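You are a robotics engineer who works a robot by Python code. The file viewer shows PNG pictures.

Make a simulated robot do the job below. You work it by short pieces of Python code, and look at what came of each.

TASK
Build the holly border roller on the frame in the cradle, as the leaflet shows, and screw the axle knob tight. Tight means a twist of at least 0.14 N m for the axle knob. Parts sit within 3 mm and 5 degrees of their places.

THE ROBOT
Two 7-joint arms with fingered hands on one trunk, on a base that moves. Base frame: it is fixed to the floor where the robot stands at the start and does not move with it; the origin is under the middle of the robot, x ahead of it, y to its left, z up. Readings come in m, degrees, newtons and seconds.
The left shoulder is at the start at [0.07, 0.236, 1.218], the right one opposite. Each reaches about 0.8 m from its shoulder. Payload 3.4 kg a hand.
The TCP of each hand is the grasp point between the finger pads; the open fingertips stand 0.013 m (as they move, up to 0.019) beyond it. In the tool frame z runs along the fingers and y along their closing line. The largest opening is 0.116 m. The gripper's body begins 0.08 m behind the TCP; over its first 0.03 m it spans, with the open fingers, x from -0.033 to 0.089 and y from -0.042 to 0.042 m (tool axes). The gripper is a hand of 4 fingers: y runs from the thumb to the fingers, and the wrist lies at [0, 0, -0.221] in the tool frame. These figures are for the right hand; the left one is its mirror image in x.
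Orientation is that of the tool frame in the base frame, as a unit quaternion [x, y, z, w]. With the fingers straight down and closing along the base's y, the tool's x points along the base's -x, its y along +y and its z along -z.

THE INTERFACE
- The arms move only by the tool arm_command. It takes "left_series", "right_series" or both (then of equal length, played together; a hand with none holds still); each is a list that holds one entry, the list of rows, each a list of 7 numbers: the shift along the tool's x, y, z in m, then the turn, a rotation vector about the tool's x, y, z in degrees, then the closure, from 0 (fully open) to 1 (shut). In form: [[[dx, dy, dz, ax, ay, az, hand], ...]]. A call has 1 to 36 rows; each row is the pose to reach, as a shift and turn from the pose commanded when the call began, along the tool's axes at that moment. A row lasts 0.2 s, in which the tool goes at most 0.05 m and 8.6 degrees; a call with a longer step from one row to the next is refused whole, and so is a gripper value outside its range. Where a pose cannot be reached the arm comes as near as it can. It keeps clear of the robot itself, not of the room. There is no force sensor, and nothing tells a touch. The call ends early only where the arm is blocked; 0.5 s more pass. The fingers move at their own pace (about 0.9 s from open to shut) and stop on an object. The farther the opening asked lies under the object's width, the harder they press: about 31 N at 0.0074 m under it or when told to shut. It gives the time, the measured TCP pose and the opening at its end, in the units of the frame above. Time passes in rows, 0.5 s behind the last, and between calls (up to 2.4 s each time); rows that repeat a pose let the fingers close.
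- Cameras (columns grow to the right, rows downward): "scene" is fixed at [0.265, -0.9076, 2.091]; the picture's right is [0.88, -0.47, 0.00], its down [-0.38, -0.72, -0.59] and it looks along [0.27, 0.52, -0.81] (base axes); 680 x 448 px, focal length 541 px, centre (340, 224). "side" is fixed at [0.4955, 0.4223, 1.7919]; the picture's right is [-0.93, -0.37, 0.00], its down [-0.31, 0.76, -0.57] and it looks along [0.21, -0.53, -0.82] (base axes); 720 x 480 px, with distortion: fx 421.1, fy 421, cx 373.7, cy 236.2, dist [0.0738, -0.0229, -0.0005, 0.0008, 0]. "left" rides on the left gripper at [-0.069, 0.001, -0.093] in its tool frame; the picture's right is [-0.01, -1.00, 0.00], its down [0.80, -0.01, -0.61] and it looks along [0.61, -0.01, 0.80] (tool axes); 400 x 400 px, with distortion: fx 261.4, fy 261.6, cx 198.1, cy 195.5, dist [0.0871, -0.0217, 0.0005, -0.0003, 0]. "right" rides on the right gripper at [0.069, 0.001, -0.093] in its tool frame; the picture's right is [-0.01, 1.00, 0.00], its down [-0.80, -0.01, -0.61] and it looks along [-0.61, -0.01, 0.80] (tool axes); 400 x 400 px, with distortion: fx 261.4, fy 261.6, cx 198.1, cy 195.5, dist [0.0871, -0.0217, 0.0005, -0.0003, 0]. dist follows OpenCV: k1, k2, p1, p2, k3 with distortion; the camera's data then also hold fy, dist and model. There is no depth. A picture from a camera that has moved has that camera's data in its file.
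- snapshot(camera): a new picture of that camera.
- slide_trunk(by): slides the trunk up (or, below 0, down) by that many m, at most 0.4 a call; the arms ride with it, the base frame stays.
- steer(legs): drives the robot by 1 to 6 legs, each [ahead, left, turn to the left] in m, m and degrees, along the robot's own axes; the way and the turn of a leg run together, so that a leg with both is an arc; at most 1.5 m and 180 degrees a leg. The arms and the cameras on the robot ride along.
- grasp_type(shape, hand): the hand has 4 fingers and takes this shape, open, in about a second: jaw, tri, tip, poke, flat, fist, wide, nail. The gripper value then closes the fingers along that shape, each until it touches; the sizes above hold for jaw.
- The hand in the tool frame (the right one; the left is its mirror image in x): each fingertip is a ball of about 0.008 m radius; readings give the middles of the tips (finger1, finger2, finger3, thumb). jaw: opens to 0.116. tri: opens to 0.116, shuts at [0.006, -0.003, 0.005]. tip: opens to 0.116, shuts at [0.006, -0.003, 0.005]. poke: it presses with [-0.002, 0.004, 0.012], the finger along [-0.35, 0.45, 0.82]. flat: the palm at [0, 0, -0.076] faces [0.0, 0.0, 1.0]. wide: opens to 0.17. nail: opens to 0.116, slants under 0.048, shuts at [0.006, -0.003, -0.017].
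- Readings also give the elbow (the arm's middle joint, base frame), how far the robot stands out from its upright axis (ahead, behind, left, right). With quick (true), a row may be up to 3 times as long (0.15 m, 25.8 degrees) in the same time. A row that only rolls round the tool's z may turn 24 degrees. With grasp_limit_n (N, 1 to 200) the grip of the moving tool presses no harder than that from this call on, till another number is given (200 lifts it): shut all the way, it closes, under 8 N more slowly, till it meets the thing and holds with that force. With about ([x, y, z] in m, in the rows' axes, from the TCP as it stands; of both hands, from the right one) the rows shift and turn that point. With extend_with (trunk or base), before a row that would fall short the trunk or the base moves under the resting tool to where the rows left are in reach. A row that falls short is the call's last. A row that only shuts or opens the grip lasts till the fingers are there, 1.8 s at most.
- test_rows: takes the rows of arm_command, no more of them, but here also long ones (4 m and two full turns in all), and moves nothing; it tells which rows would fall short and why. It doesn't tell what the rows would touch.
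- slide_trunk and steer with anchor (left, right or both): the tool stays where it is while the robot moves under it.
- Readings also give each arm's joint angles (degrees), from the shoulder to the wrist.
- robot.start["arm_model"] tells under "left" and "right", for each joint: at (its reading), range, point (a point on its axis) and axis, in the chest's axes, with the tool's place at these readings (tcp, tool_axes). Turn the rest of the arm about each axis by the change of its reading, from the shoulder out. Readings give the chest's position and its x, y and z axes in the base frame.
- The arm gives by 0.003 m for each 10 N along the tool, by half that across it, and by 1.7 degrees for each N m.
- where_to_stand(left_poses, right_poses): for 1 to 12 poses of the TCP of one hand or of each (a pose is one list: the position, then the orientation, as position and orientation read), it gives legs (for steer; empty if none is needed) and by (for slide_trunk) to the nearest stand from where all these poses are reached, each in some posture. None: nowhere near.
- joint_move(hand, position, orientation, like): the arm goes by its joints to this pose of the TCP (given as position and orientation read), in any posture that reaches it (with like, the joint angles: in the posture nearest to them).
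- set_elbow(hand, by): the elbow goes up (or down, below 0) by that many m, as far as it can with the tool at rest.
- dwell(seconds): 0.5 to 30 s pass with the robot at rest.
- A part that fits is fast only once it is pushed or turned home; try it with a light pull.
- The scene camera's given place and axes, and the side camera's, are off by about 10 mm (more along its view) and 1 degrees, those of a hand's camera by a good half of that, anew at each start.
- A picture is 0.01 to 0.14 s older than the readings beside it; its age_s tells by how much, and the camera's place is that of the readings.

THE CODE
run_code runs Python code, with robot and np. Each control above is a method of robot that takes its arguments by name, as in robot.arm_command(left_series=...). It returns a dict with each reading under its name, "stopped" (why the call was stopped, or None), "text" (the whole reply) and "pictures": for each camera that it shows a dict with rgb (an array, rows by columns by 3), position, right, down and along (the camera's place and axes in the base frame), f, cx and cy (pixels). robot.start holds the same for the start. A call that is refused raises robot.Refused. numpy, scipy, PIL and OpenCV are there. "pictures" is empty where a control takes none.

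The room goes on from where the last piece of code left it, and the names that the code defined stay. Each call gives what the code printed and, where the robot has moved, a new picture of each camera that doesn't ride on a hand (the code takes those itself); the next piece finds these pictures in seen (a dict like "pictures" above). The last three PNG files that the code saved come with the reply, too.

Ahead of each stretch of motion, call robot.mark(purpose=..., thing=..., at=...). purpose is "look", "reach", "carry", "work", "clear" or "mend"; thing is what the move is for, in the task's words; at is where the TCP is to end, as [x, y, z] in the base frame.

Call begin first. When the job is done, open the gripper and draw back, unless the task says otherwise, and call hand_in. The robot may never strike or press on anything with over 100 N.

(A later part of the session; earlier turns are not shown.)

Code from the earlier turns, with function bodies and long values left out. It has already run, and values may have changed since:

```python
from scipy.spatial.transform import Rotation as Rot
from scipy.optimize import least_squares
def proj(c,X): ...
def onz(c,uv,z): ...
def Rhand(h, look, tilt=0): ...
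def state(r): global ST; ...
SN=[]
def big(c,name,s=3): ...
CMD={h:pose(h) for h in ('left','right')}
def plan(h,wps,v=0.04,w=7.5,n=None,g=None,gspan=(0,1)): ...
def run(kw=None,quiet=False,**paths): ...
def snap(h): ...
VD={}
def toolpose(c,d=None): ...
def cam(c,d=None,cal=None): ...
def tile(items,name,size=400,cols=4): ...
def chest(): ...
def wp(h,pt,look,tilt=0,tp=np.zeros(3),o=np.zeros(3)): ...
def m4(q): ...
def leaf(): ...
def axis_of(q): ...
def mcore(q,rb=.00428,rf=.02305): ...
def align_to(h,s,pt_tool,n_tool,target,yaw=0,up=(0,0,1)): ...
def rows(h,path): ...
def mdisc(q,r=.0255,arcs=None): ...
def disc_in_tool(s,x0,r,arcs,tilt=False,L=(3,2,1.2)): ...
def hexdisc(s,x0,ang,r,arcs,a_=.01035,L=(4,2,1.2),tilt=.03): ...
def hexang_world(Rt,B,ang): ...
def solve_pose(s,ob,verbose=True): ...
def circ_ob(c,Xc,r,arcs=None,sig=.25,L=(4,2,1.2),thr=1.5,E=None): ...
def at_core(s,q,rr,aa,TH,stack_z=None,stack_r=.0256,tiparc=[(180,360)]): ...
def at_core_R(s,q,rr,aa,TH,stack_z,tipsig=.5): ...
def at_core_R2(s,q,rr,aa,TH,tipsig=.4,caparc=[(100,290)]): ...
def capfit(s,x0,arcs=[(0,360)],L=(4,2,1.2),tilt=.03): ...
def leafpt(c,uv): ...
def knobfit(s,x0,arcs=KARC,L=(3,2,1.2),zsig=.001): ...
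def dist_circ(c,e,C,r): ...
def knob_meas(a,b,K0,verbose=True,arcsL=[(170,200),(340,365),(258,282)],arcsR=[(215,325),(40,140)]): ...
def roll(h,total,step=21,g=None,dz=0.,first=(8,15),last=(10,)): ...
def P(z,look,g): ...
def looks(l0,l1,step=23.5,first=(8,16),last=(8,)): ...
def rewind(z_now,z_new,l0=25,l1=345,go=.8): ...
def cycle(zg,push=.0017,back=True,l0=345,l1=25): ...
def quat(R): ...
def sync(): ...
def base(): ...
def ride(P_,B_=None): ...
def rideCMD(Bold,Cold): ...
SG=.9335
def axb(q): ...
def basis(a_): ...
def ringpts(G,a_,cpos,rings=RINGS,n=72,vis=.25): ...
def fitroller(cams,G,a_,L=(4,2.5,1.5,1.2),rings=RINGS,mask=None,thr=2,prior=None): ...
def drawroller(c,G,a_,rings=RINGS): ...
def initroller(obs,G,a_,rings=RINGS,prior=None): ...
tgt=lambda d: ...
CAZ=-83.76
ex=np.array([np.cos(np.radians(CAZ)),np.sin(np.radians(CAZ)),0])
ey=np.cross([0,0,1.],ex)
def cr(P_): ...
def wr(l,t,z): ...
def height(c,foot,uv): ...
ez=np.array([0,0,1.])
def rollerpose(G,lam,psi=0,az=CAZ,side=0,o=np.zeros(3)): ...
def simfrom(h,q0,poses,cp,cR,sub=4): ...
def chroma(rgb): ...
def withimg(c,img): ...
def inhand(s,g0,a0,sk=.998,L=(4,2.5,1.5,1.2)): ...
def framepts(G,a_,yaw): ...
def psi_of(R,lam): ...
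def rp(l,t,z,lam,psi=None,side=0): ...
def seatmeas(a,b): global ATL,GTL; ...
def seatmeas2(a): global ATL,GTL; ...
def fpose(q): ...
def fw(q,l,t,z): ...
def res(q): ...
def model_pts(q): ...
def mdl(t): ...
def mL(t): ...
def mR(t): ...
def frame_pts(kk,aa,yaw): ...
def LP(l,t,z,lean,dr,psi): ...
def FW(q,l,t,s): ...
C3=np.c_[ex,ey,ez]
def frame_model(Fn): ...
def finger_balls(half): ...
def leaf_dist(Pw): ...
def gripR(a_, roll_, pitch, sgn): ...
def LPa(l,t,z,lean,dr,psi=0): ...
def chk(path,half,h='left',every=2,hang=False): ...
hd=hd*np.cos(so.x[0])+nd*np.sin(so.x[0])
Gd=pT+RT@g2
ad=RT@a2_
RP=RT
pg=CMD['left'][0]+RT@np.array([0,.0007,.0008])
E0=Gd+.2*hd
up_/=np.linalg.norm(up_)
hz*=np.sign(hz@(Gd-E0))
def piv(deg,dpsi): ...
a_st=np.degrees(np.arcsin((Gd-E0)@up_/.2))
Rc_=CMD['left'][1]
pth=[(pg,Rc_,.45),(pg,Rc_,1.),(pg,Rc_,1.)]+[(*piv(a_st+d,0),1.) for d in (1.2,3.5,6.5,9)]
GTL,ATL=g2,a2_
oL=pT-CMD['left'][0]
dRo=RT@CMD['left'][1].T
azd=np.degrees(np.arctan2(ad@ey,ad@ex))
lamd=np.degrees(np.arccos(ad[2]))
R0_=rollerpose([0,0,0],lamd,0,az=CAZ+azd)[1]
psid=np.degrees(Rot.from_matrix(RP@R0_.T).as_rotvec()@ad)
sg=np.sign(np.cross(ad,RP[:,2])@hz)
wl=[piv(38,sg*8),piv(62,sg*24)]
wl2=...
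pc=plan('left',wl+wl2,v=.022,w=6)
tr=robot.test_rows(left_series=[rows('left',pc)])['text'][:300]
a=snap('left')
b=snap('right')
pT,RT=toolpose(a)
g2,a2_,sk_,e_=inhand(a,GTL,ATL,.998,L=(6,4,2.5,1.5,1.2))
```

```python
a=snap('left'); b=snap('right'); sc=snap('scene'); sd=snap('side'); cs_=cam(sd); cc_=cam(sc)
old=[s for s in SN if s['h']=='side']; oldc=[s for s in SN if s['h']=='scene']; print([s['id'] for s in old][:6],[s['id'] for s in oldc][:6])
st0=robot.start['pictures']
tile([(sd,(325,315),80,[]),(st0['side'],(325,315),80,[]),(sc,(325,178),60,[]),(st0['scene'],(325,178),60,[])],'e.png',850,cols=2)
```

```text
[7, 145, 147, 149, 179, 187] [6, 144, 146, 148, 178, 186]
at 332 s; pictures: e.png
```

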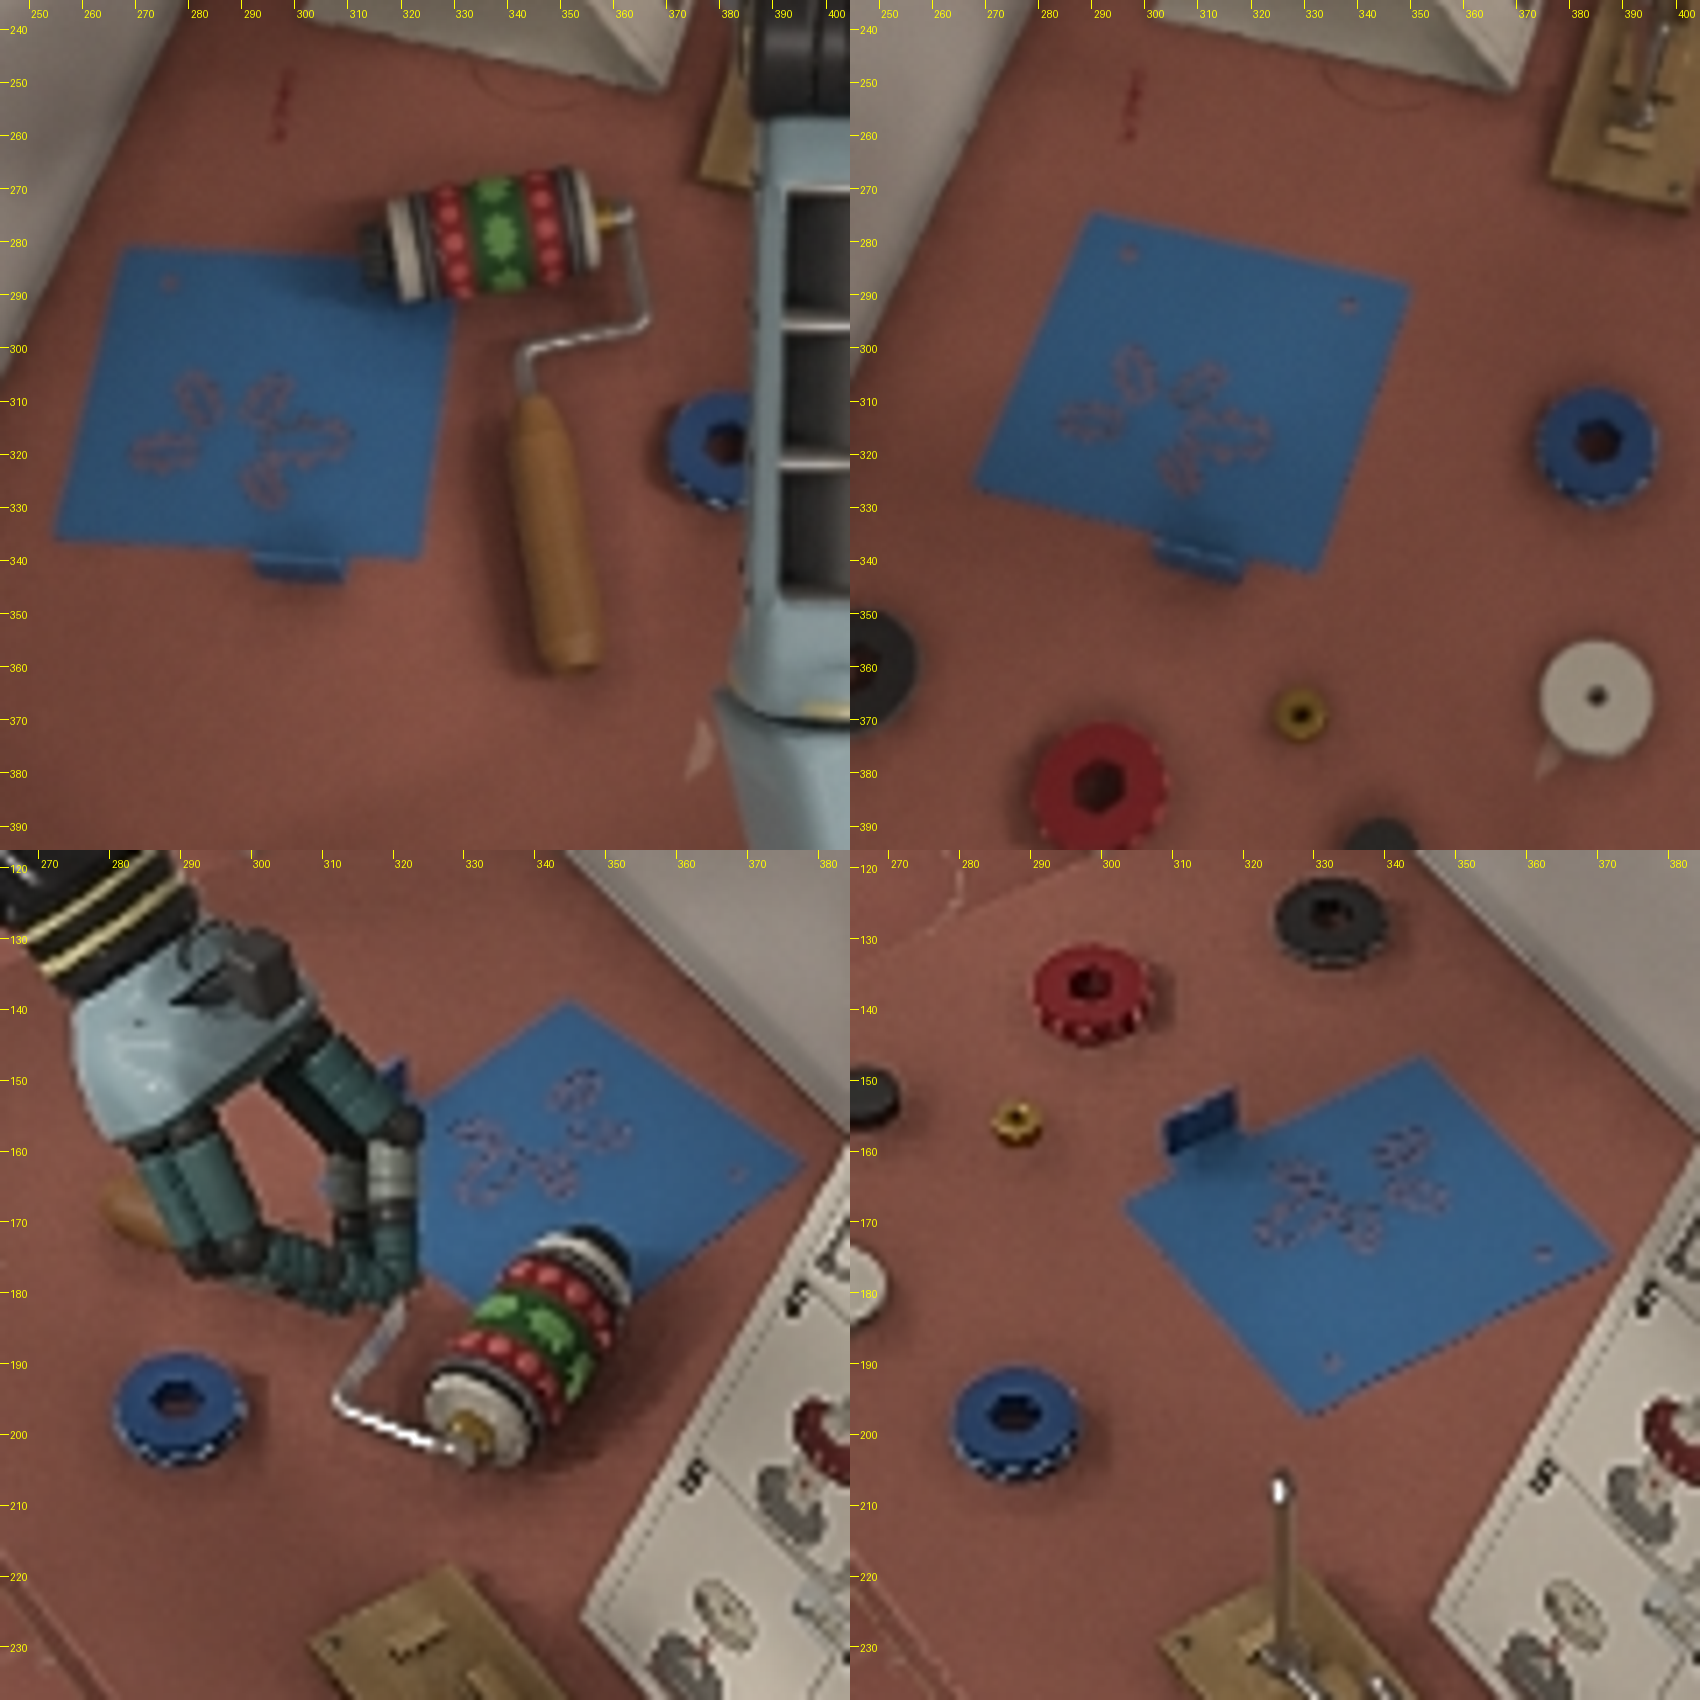

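```python
So=onz(cs_,np.array([(290.5,274),(350.5,288.5),(332.5,342.5),(267.5,326)]),.86); Sn=onz(cs_,np.array([(267.5,281),(331,283.5),(323.5,340),(254.5,336)]),.86)
print(cr(So),cr(Sn),'centre shift',(cr(Sn.mean(0))-cr(So.mean(0))), np.linalg.norm(Sn.mean(0)-So.mean(0)))
print('turn',np.degrees(np.arctan2(*(Sn[2]-Sn[3])[1::-1])-np.arctan2(*(So[2]-So[3])[1::-1])))
G_0=onz(cs_,np.array([(338.5,278.5)]),.885)[0]; a_0=onz(cs_,np.array([(313,283)]),.885)[0]-G_0; a_0/=np.linalg.norm(a_0)
hh0=np.cross(ez,a_0); R00=np.c_[hh0,np.cross(a_0,hh0),a_0]
OBS=[(cs_,(0,0,.9985),(313,283),1),(cs_,(0,0,.934),(338.2,278.5),.7),(cs_,(0,0,.874),(362.5,274.7),.7),(cs_,(.058,0,.874),(366,295.3),.7),(cs_,(.058,0,.933),(342.8,300.3),.7),(cs_,(.082,0,.933),(344.2,309),1),(cs_,(.205,0,.933),(351.8,361.3),1.5),
 (cc_,(0,0,.896),(332.5,197.3),.7),(cc_,(.058,0,.874),(312.2,195.3),.7),(cc_,(0,0,.874),(330,202.5),1),(cc_,(.205,0,.933),(280,167),1.5)]
so=least_squares(lambda q:np.concatenate([(proj(c,FW(q,*m))[0]-u)/s_ for c,m,u,s_ in OBS]+[[((FW(q,0,0,SG)[2]-.885)/.001),(FW(q,.19,0,.933)[2]-.872)/.001]]),np.zeros(6),x_scale=[1e-3]*3+[.02]*3,loss='soft_l1'); qL=so.x
print(so.fun.round(1).reshape(-1,2).tolist())
Gd=FW(qL,0,0,SG); ad=(FW(qL,0,0,SG+1)-Gd); hd=FW(qL,1,0,SG)-Gd
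print('drum',cr(Gd),Gd,'a',C3.T@ad,'h',C3.T@hd,hd,'knob',cr(FW(qL,0,0,.9985)),'handle',cr(FW(qL,.173,0,.933)),FW(qL,.173,0,.933))
# old close picture of the handle for its profile
for s in SN:
    if s['id'] in (192,): big(s,'f.png',3)
cands=[s for s in SN if s['h']=='right' and s['id']<60]; print([s['id'] for s in cands])
tile([(s,(200,200),200,[]) for s in cands[:12]],'g.png',400,cols=4)
```

```text
[[-107.4  244.3  860. ]
 [-108.7   83.1  860. ]
 [-253.5   83.1  860. ]
 [-253.4  244.7  860. ]] [[-141.1  293.1  860. ]
 [-107.6  135.   860. ]
 [-253.1  105.2  860. ]
 [-283.8  264.   860. ]] centre shift [[-15.6  35.5   0. ]] 0.03880046378991672
turn 10.971782821153473
[[-0.5, 0.1], [0.3, 0.1], [-0.5, -0.5], [0.6, 0.3], [-0.6, -0.6], [-0.3, 0.2], [0.5, -0.5], [0.2, -0.0], [-0.8, 0.4], [-1.2, -0.1], [0.5, -0.4], [-0.1, -0.1]]
drum [[-101.9  114.8  884.9]] [ 0.7675 -0.0257  0.8849] a [-0.438   0.8989 -0.005 ] h [-0.8967 -0.4373 -0.0683] [-0.5322  0.8439 -0.0683] knob [[-130.3  173.2  884.6]] handle [[-256.8   38.7  873.1]] [0.675  0.12   0.8731]
[1, 3, 29, 31, 33, 35, 37, 39, 41, 47, 49, 51, 53, 55, 59]
at 332 s; pictures: f.png, g.png
```

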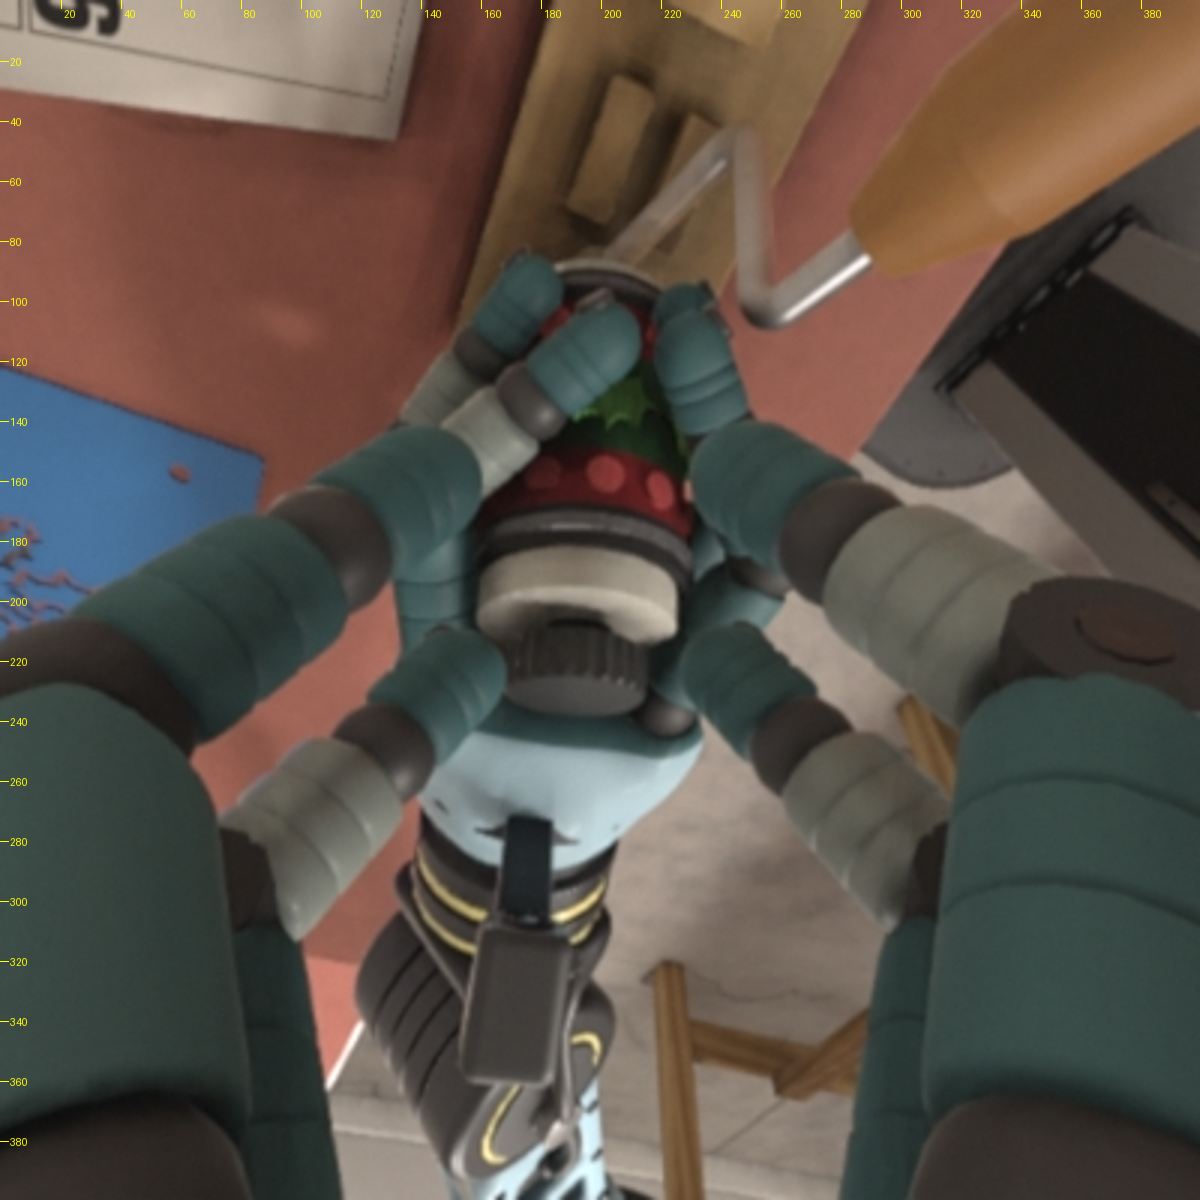

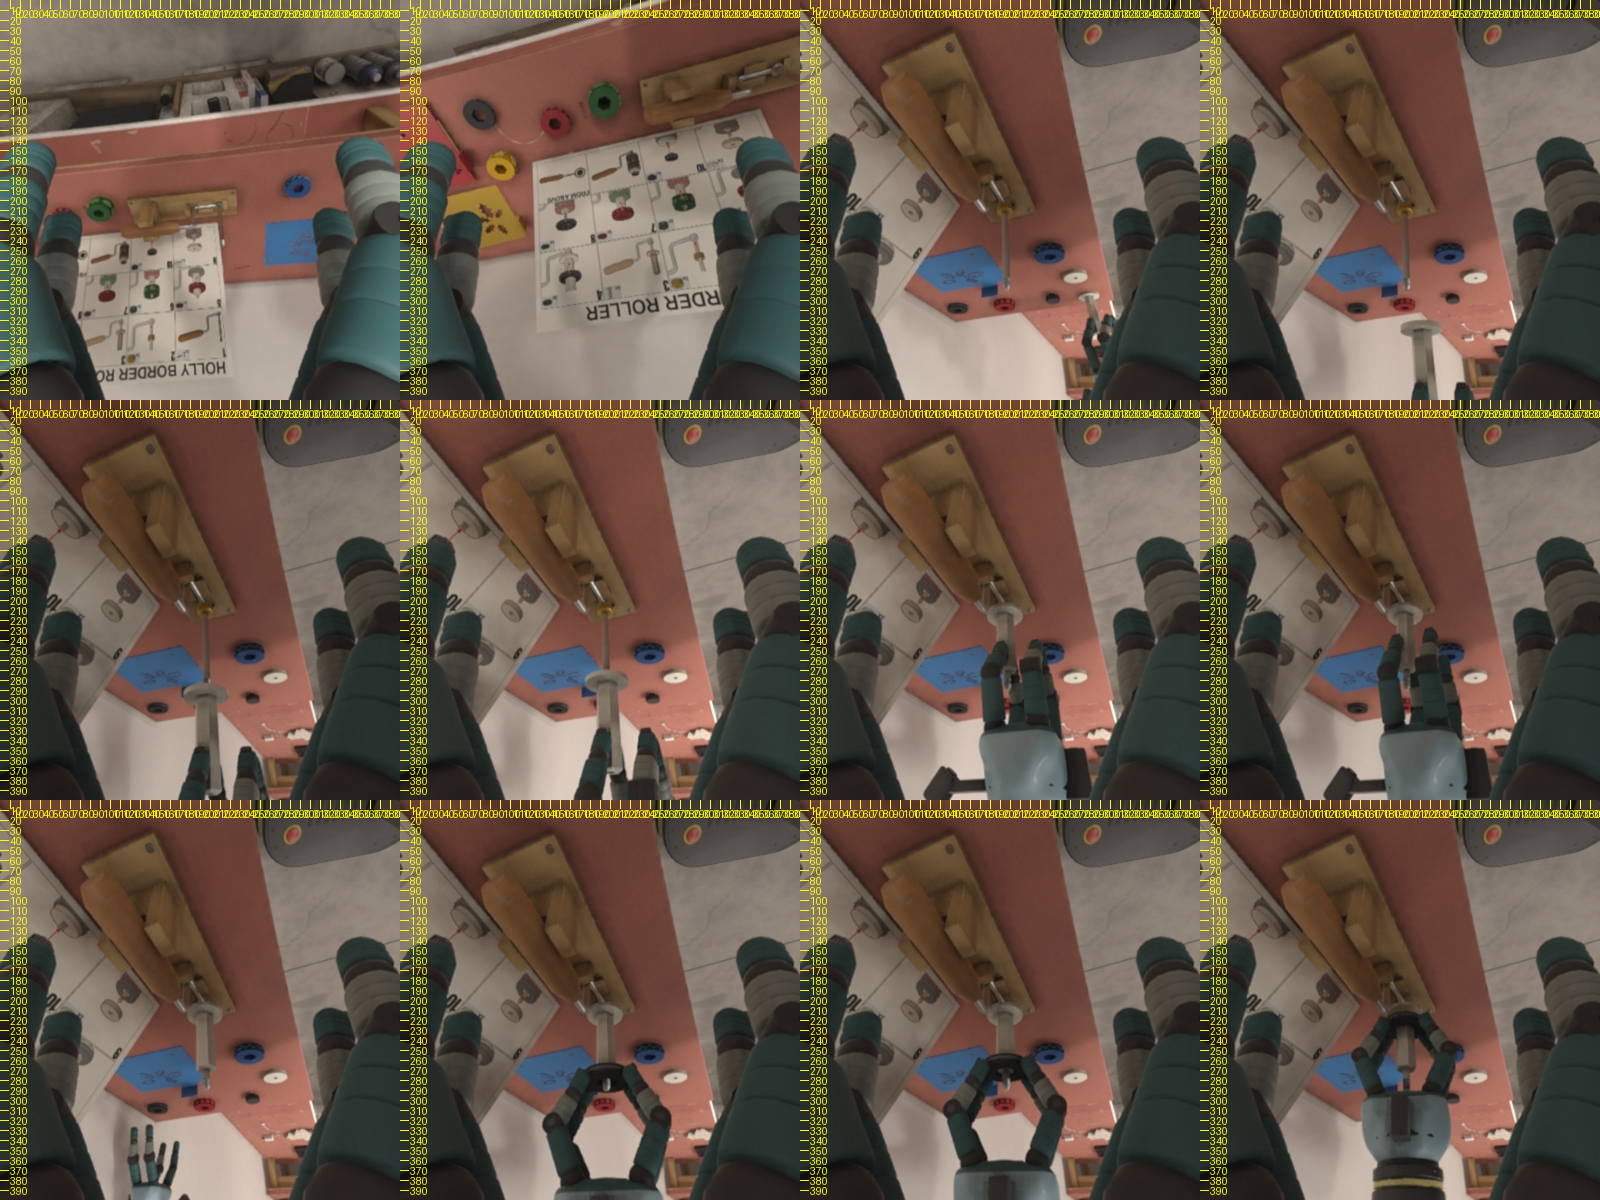

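```python
s29=[s for s in SN if s['id']==29][0]; c29=cam(s29)
pts=[]
for l,r_ in ((.080,.0078),(.098,.013),(.193,.013),(.205,.009)): pts+=[wr(l,r_*np.cos(t),.933+r_*np.sin(t)) for t in np.linspace(0,6.28,40)]
for l in np.linspace(.133,.163,10): pts+=[wr(l,t,.938) for t in (-.025,-.014,.014,.025)]
for l in np.linspace(.014,.046,8): pts+=[wr(l,t,.883) for t in (-.014,-.004,.004,.014)]
pts+=[wr(.058,0,z) for z in np.linspace(.874,.933,12)]
tile([(s29,(150,140),90,proj(c29,np.array(pts))),(s29,(150,140),90,[])],'e.png',950)
s58_=[s for s in SN if s['h']=='left' and s['id']<100]; print([s['id'] for s in s58_])
tile([(s,(200,200),200,[]) for s in s58_[::3][:16]],'g.png',400,cols=4)
```

```text
[0, 2, 4, 5, 8, 9, 10, 11, 12, 13, 14, 15, 16, 17, 18, 19, 20, 21, 22, 23, 24, 25, 26, 27, 28, 30, 32, 34, 36, 38, 40, 42, 43, 44, 45, 46, 48, 50, 52, 54, 56, 57, 58, 60, 62, 64, 66, 70, 72, 74, 76, 78, 82, 84, 86, 88, 90, 95, 97, 99]
at 332 s; pictures: e.png, g.png
```

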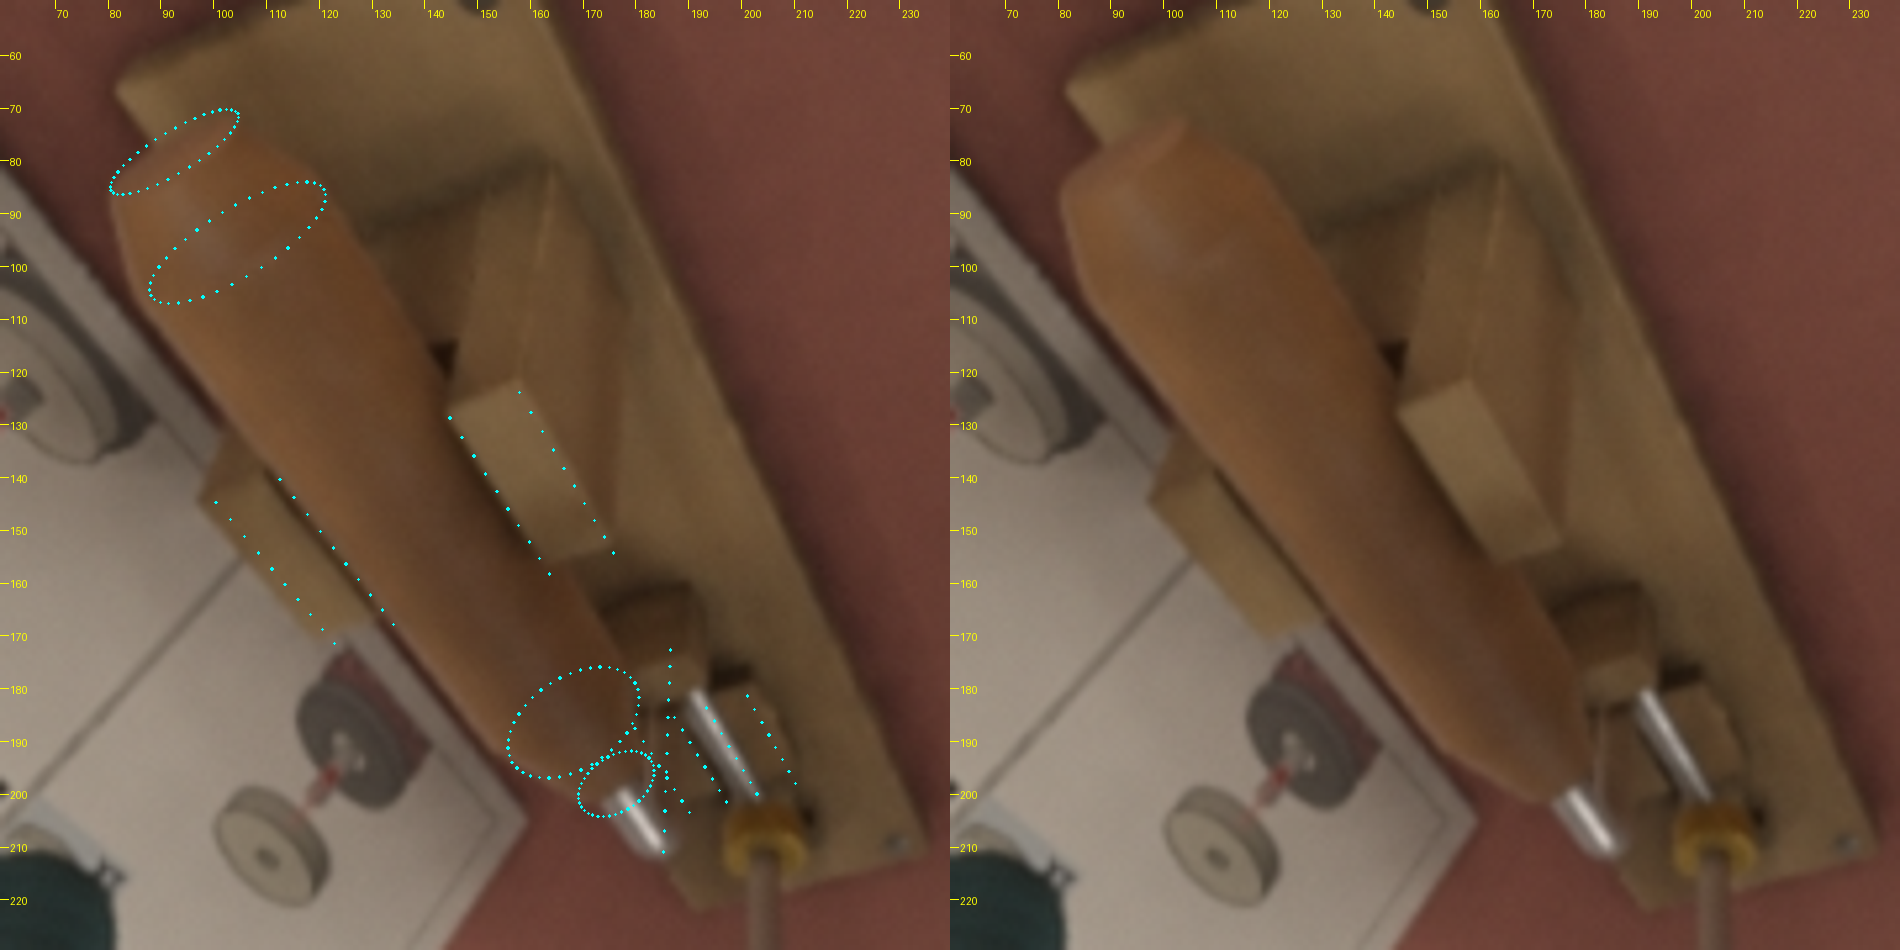

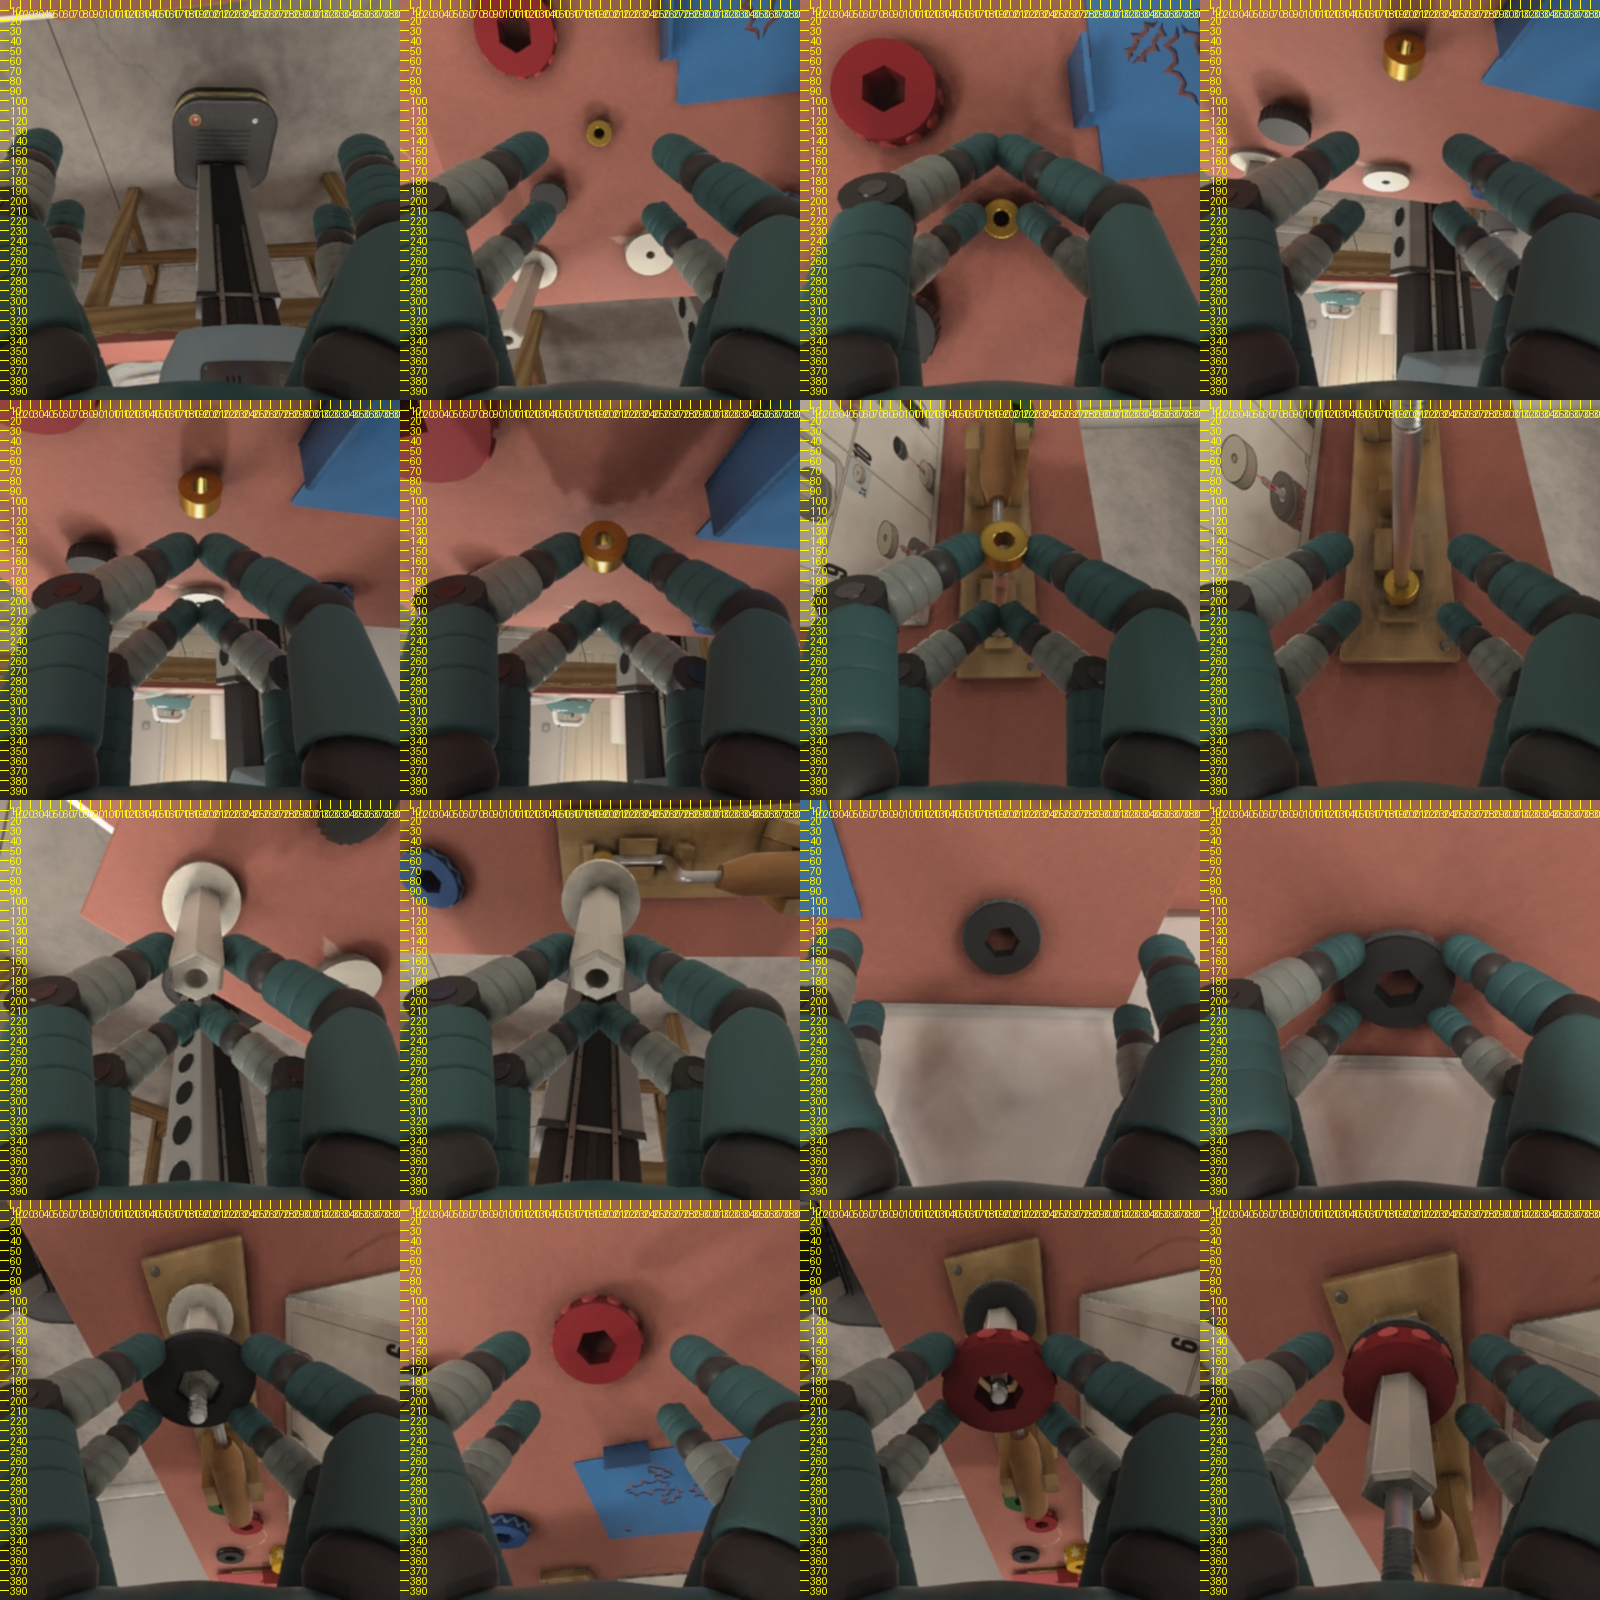

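```python
def unit(v): v=np.array(v,float); return v/np.linalg.norm(v)
def az(d): return np.array([np.cos(np.radians(d)),np.sin(np.radians(d)),0.])
# frame pose = (origin on the axle at handle height s=.933, matrix [h,n,a])
def Fpose(pt,lf,haz,roll_=0,pitch=0):
    M=np.c_[az(haz),np.cross(ez,az(haz)),ez]@Rot.from_euler('y',-pitch,degrees=True).as_matrix()@Rot.from_euler('x',roll_,degrees=True).as_matrix()
    return np.array(pt,float)-M[:,0]*lf,M
F0=(FW(qL,0,0,.933),np.c_[hd,np.cross(ad,hd),ad]); print('n up?',F0[1][:,1])
hazL=np.degrees(np.arctan2(hd[1],hd[0]))
RA=Rhand('left',hazL+180); pA=F0[0]+hd*.171-RA@[0,0,.0045]
def rel(F,T): return (F[1].T@(T[0]-F[0]),F[1].T@T[1])       # tool in frame coordinates
def tool(F,rl): return (F[0]+F[1]@rl[0],F[1]@rl[1])
def frame_of(T,rl): M=T[1]@rl[1].T; return (T[0]-M@rl[0],M)
relA=rel(F0,(pA,RA))
def relB_(rollB,tilt,lf=.109):
    R=Rot.from_euler('x',rollB,degrees=True).as_matrix()@Rhand('right',180,tilt); return (np.array([lf,0,0])-R@[0,0,.0045],R)
relB=relB_(18,0); print('B z in frame',relB[1][:,2])
cp,cR=chest(); qL0=np.array(ST['left_joint angles']); qR0=np.array(ST['right_joint angles'])
for haz,pt in ((0,(.69,-.05,.965)),(15,(.69,-.05,.965)),(30,(.68,-.06,.965)),(-15,(.70,-.05,.965))):
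    FH=Fpose(pt,.109,haz)
    Fm=Fpose((.70,.0,.96),.109,(hazL+haz)/2,45)
    print('haz',haz,'drum',FH[0].round(3),Fm[1][:,2].round(2))
    seq=[(pA+[0,0,.06],RA),(pA,RA),(pA+[0,0,.05],RA),tool(Fm,relA),tool(FH,relA)]
    for q_,e_,pts in simfrom('left',qL0,seq,cp,cR,sub=8)[1:]: print('  L',q_.round(0),round(e_,4),'elbow',pts[3].round(3),'wrist',pts[5].round(3))
    TB=tool(FH,relB); FS=Fpose(wr(.109,0,.933),.109,CAZ)
    seq=[wp('right',wr(.15,-.01,1.04),130,-8),(TB[0]-TB[1][:,2]*.07,TB[1]),TB,tool((FS[0]+[0,0,.04],FS[1]),relB),tool(FS,relB)]
    for q_,e_,pts in simfrom('right',qR0,seq,cp,cR,sub=8)[1:]: print('  R',q_.round(0),round(e_,4),'elbow',pts[3].round(3),'wrist',pts[5].round(3))
```

```text
n up? [-0.0322  0.0604  0.9977]
B z in frame [ 0.      0.309  -0.9511]
haz 0 drum [ 0.581 -0.05   0.965] [ 0.62 -0.34  0.71]
  L [ 139.   18. -146.  143. -111.   72. -171.] 0.2402 elbow [0.509 0.098 1.217] wrist [ 0.499 -0.081  0.97 ]
  L [ 147.   16. -146.  143. -107.   69. -171.] 0.2553 elbow [0.482 0.091 1.244] wrist [ 0.503 -0.084  0.996]
  L [ 169.  -22. -146.  143. -130.   51. -171.] 0.2295 elbow [ 0.367 -0.073  1.271] wrist [ 0.483 -0.109  0.992]
  L [ 169.  -22. -146.  143. -163.   69. -171.] 0.2738 elbow [ 0.367 -0.073  1.271] wrist [ 0.483 -0.109  0.992]
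  R [115. -13. -83.  44. -63.  93. -34.] 0.0 elbow [ 0.5   -0.358  1.145] wrist [ 0.69  -0.142  1.246]
  R [109. -13. -88.  51. -65.  85. -31.] 0.0 elbow [ 0.511 -0.359  1.119] wrist [ 0.69 -0.12  1.18]
  R [119.  24. -94. 100. -79.  85.  63.] 0.0 elbow [ 0.476 -0.529  1.157] wrist [ 0.607 -0.255  1.188]
  R [117.  25. -98. 104. -82.  80.  66.] 0.0 elbow [ 0.48  -0.532  1.147] wrist [ 0.607 -0.255  1.148]
haz 15 drum [ 0.585 -0.078  0.965] [ 0.66 -0.26  0.71]
  L [ 139.   18. -146.  143. -111.   72. -171.] 0.2402 elbow [0.509 0.098 1.217] wrist [ 0.499 -0.081  0.97 ]
  L [ 147.   16. -146.  143. -107.   69. -171.] 0.2553 elbow [0.482 0.091 1.244] wrist [ 0.503 -0.084  0.996]
  L [ 169.  -22. -146.  143. -125.   52. -171.] 0.2171 elbow [ 0.367 -0.073  1.271] wrist [ 0.483 -0.109  0.992]
  L [ 168.  -22. -146.  143. -155.   69. -171.] 0.2448 elbow [ 0.369 -0.074  1.271] wrist [ 0.482 -0.109  0.99 ]
  R [116. -22. -87.  24. -57. 100. -58.] 0.0004 elbow [ 0.488 -0.315  1.141] wrist [ 0.713 -0.139  1.246]
  R [110. -17. -90.  40. -59.  89. -51.] 0.0 elbow [ 0.505 -0.337  1.118] wrist [ 0.708 -0.118  1.18 ]
  R [123.  24. -98. 100. -76.  82.  62.] 0.0 elbow [ 0.468 -0.527  1.171] wrist [ 0.607 -0.255  1.188]
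  R [ 121.   24. -102.  104.  -79.   77.   65.] 0.0 elbow [ 0.473 -0.529  1.161] wrist [ 0.607 -0.255  1.148]
haz 30 drum [ 0.586 -0.114  0.965] [ 0.69 -0.17  0.71]
  L [ 139.   18. -146.  143. -111.   72. -171.] 0.2402 elbow [0.509 0.098 1.217] wrist [ 0.499 -0.081  0.97 ]
  L [ 147.   16. -146.  143. -107.   69. -171.] 0.2553 elbow [0.482 0.091 1.244] wrist [ 0.503 -0.084  0.996]
  L [ 169.  -22. -146.  143. -121.   52. -171.] 0.2047 elbow [ 0.367 -0.073  1.271] wrist [ 0.483 -0.109  0.992]
  L [ 164.  -22. -146.  143. -147.   76. -171.] 0.2062 elbow [ 0.387 -0.076  1.265] wrist [ 0.479 -0.108  0.976]
  R [116. -22. -90.  23. -53. 103. -73.] 0.0062 elbow [ 0.488 -0.315  1.14 ] wrist [ 0.719 -0.145  1.245]
  R [110. -19. -92.  37. -55.  94. -68.] 0.0 elbow [ 0.504 -0.331  1.118] wrist [ 0.715 -0.121  1.18 ]
  R [ 125.   23. -100.  100.  -74.   80.   62.] 0.0 elbow [ 0.465 -0.525  1.178] wrist [ 0.607 -0.255  1.188]
  R [ 123.   24. -104.  104.  -77.   75.   65.] 0.0 elbow [ 0.47  -0.527  1.169] wrist [ 0.607 -0.255  1.148]
haz -15 drum [ 0.595 -0.022  0.965] [ 0.57 -0.42  0.71]
  L [ 139.   18. -146.  143. -111.   72. -171.] 0.2402 elbow [0.509 0.098 1.217] wrist [ 0.499 -0.081  0.97 ]
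  L [ 147.   16. -146.  143. -107.   69. -171.] 0.2553 elbow [0.482 0.091 1.244] wrist [ 0.503 -0.084  0.996]
  L [ 169.  -22. -146.  143. -134.   51. -171.] 0.2417 elbow [ 0.367 -0.073  1.271] wrist [ 0.483 -0.109  0.992]
  L [ 167.  -22. -146.  143. -163.   73. -171.] 0.3085 elbow [ 0.376 -0.074  1.269] wrist [ 0.481 -0.109  0.984]
  R [116. -10. -84.  50. -65.  89. -16.] 0.0 elbow [ 0.5   -0.368  1.151] wrist [ 0.676 -0.138  1.246]
  R [110. -12. -89.  54. -67.  81. -15.] 0.0 elbow [ 0.51  -0.363  1.124] wrist [ 0.682 -0.118  1.18 ]
  R [119.  24. -94. 100. -78.  85.  63.] 0.0 elbow [ 0.475 -0.529  1.159] wrist [ 0.607 -0.255  1.188]
  R [117.  25. -98. 104. -82.  80.  66.] 0.0 elbow [ 0.479 -0.532  1.148] wrist [ 0.607 -0.255  1.148]
at 332 s; pictures: none, as the robot has not moved
```

```python
for haz,pt in ((0,(.70,-.05,.965)),(10,(.70,-.05,.965)),(20,(.69,-.055,.965)),(-15,(.71,-.04,.965))):
    FH=Fpose(pt,.109,haz)
    Fm=Fpose((.70,.0,.96),.109,(hazL+haz)/2,45)
    print('haz',haz,'drum',FH[0].round(3))
    seq=[wp('left',(.66,-.03,1.04),160,-10),wp('left',(.67,.06,.99),235,0),(pA+[0,0,.06],RA),(pA,RA),(pA+[0,0,.05],RA),tool(Fm,relA),tool(FH,relA)]
    out=simfrom('left',qL0,seq,cp,cR,sub=8)
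    for q_,e_,pts in out[(0 if haz==0 else 5):]: print('  L',q_.round(0),round(e_,4),'elbow',pts[3].round(3),'wrist',pts[5].round(3))
FH=Fpose((.70,-.05,.965),.109,0)
for rb in (0,10,18,25):
    TA=tool(FH,relA); TB=tool(FH,relB_(rb,0)); HA=finger_balls(.019); 
    for hb in (.019,.03):
        HB=finger_balls(hb)*[-1,1,1,1]; WA=TA[0]+HA[:,:3]@TA[1].T; WB=TB[0]+HB[:,:3]@TB[1].T
        print(rb,hb,round((np.linalg.norm(WA[:,None]-WB[None],axis=2)-HA[:,3:4]-HB[:,3][None]).min()*1e3,1),end=' | ')
```

```text
haz 0 drum [ 0.591 -0.05   0.965]
  L [125.  40. -98.  88. -57. 114. -52.] 0.0 elbow [0.514 0.182 1.162] wrist [ 0.696 -0.043  1.258]
  L [ 127.   62. -102.  104.  -68.  105.   15.] 0.0 elbow [0.462 0.263 1.12 ] wrist [0.67  0.06  1.211]
  L [ 124.   72. -107.  106.  -76.  102.   73.] 0.0 elbow [0.434 0.29  1.089] wrist [0.676 0.118 1.159]
  L [ 120.   74. -112.  110.  -80.   94.   73.] 0.0 elbow [0.429 0.295 1.073] wrist [0.676 0.118 1.099]
  L [ 124.   72. -108.  107.  -76.  101.   73.] 0.0 elbow [0.433 0.291 1.086] wrist [0.676 0.118 1.149]
  L [ 126.   90. -108.  131.  -98.   63.   24.] 0.0 elbow [0.367 0.32  1.041] wrist [0.582 0.118 1.119]
  L [ 100.   66. -115.   87.   14.   62. -108.] 0.0 elbow [0.469 0.275 1.043] wrist [0.747 0.175 0.964]
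haz 10 drum [ 0.593 -0.069  0.965]
  L [ 127.   90. -108.  133. -102.   65.   32.] 0.0 elbow [0.368 0.32  1.042] wrist [0.572 0.107 1.119]
  L [ 105.   74. -120.   98.   16.   49. -111.] 0.0 elbow [0.436 0.295 1.045] wrist [0.707 0.18  0.964]
haz 20 drum [ 0.588 -0.092  0.965]
  L [ 127.   89. -108.  136. -106.   68.   40.] 0.0 elbow [0.37  0.319 1.044] wrist [0.564 0.096 1.119]
  L [ 116.   83. -131.  111.   19.   35. -116.] 0.0 elbow [0.396 0.312 1.04 ] wrist [0.657 0.173 0.964]
haz -15 drum [ 0.605 -0.012  0.965]
  L [ 125.   89. -108.  126.  -91.   59.   12.] 0.0 elbow [0.37  0.319 1.043] wrist [0.599 0.132 1.119]
  L [  93.   52. -108.   64.   11.   84. -104.] 0.0 elbow [0.522 0.226 1.032] wrist [0.813 0.166 0.964]
0 0.019 -2.9 | 0 0.03 -3.0 | 10 0.019 -2.2 | 10 0.03 -2.1 | 18 0.019 0.4 | 18 0.03 -0.4 | 25 0.019 2.9 | 25 0.03 1.9 |
at 332 s; pictures: none, as the robot has not moved
```

```python
relB=relB_(22,7)
pA=F0[0]+hd*.172-RA@[0,0,.0045]
oL=np.array([.001,.002,-.001]); dRo=np.eye(3)
def cmdL(T): return (T[0]-oL,dRo.T@T[1])
pth=plan('left',[cmdL(wp('left',(.66,-.04,1.04),160,-16)),cmdL(wp('left',(.668,.055,.985),232,-4)),cmdL((pA+[0,-.005,.06],Rhand('left',hazL+168))),cmdL((pA+[0,0,.04],RA))],g=.66,gspan=(.3,.9),v=.04,w=8.2)
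print(len(pth)); chk(pth,.028,every=4)
tr=robot.test_rows(left_series=[rows('left',pth)])['text'][:300]; print(tr)
assert tr.startswith('every row')
robot.mark(purpose='mend',thing='roller (pick it up by the handle)',at=[float(v) for v in pA])
r=run(left=pth,kw=dict(grasp_limit_n=200))
a=snap('left'); VD[a['id']]=np.zeros(6); ca=cam(a)
def frame_model2(F):
    Fn=lambda l,t,s_:F[0]+F[1]@np.array([l,t,s_-.933])
    o=[Fn(l,0,.874) for l in np.linspace(0,.058,12)]+[Fn(.058,0,z) for z in np.linspace(.874,.933,12)]+[Fn(l,0,.933) for l in np.linspace(.058,.081,6)]
    for l,r_ in ((.081,.007),(.099,.013),(.195,.013),(.204,.008)): o+=[Fn(l,r_*np.cos(t),.933+r_*np.sin(t)) for t in np.linspace(0,6.28,30)]
    for z,r_ in ((.9985,.0152),(.9813,.0232),(.9478,.0256),(.9207,.0256),(.896,.024)): o+=[Fn(r_*np.cos(t),r_*np.sin(t),z) for t in np.linspace(0,6.28,40)]
    return np.array(o)
tile([(a,(200,200),200,proj(ca,frame_model2(F0)))],'c.png',1100)
```

```text
29
0 [ 93.  59. -52. 117. -70.  81. -92.] 0.0000 tcp [ -31.9   -8.4 1083.7] leaf 145 low 1.057
4 [100.  45. -55. 104. -74. 107. -67.] 0.0000 tcp [ -54.9   -3.5 1068. ] leaf 136 low 1.046
8 [120.  39. -87.  88. -60. 114. -55.] 0.0000 tcp [ -83.6    2.3 1049.7] leaf 119 low 1.032
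12 [ 130.   40. -108.   86.  -51.  111.  -38.] 0.0000 tcp [-118.6    9.2 1028.6] leaf 119 low 1.010
16 [ 132.   53. -111.   96.  -57.  104.  -10.] 0.0000 tcp [-162.8   17.7 1003.8] leaf 150 low 0.987
20 [ 134.   63. -113.  104.  -64.  101.   18.] 0.0000 tcp [-202.3   26.   978.7] leaf 174 low 0.963
24 [ 134.   68. -116.  105.  -70.  100.   46.] 0.0000 tcp [-237.2   35.   955. ] leaf 215 low 0.940
28 [ 132.   72. -119.  108.  -75.   97.   73.] 0.0000 tcp [-254.    37.9  918.7] leaf 229 low 0.905
every row is in reach
left fingertips at the last pose, as now bent (base frame): [[0.659, 0.133, 0.914], [0.68, 0.101, 0.914], [0.688, 0.106, 0.914], [0.668, 0.138, 0.914]]
left rows 29 err mm [-1.7  3.2 -0.8] deg [-0.06 -0.1   0.38]
t 338.2 stopped None base [0.2139, -0.1754, -6.6] chest [0.2161, -0.1742, 1.0334]
left [0.6729, 0.1204, 0.9179] [0.877, -0.48, 0.001, 0.0] 0.038 [139.0, 71.6, -126.9, 109.2, -73.6, 95.1, 72.6] elbow [0.4218, 0.2942, 1.1052]
at 338 s; pictures: scene, side, c.png
```

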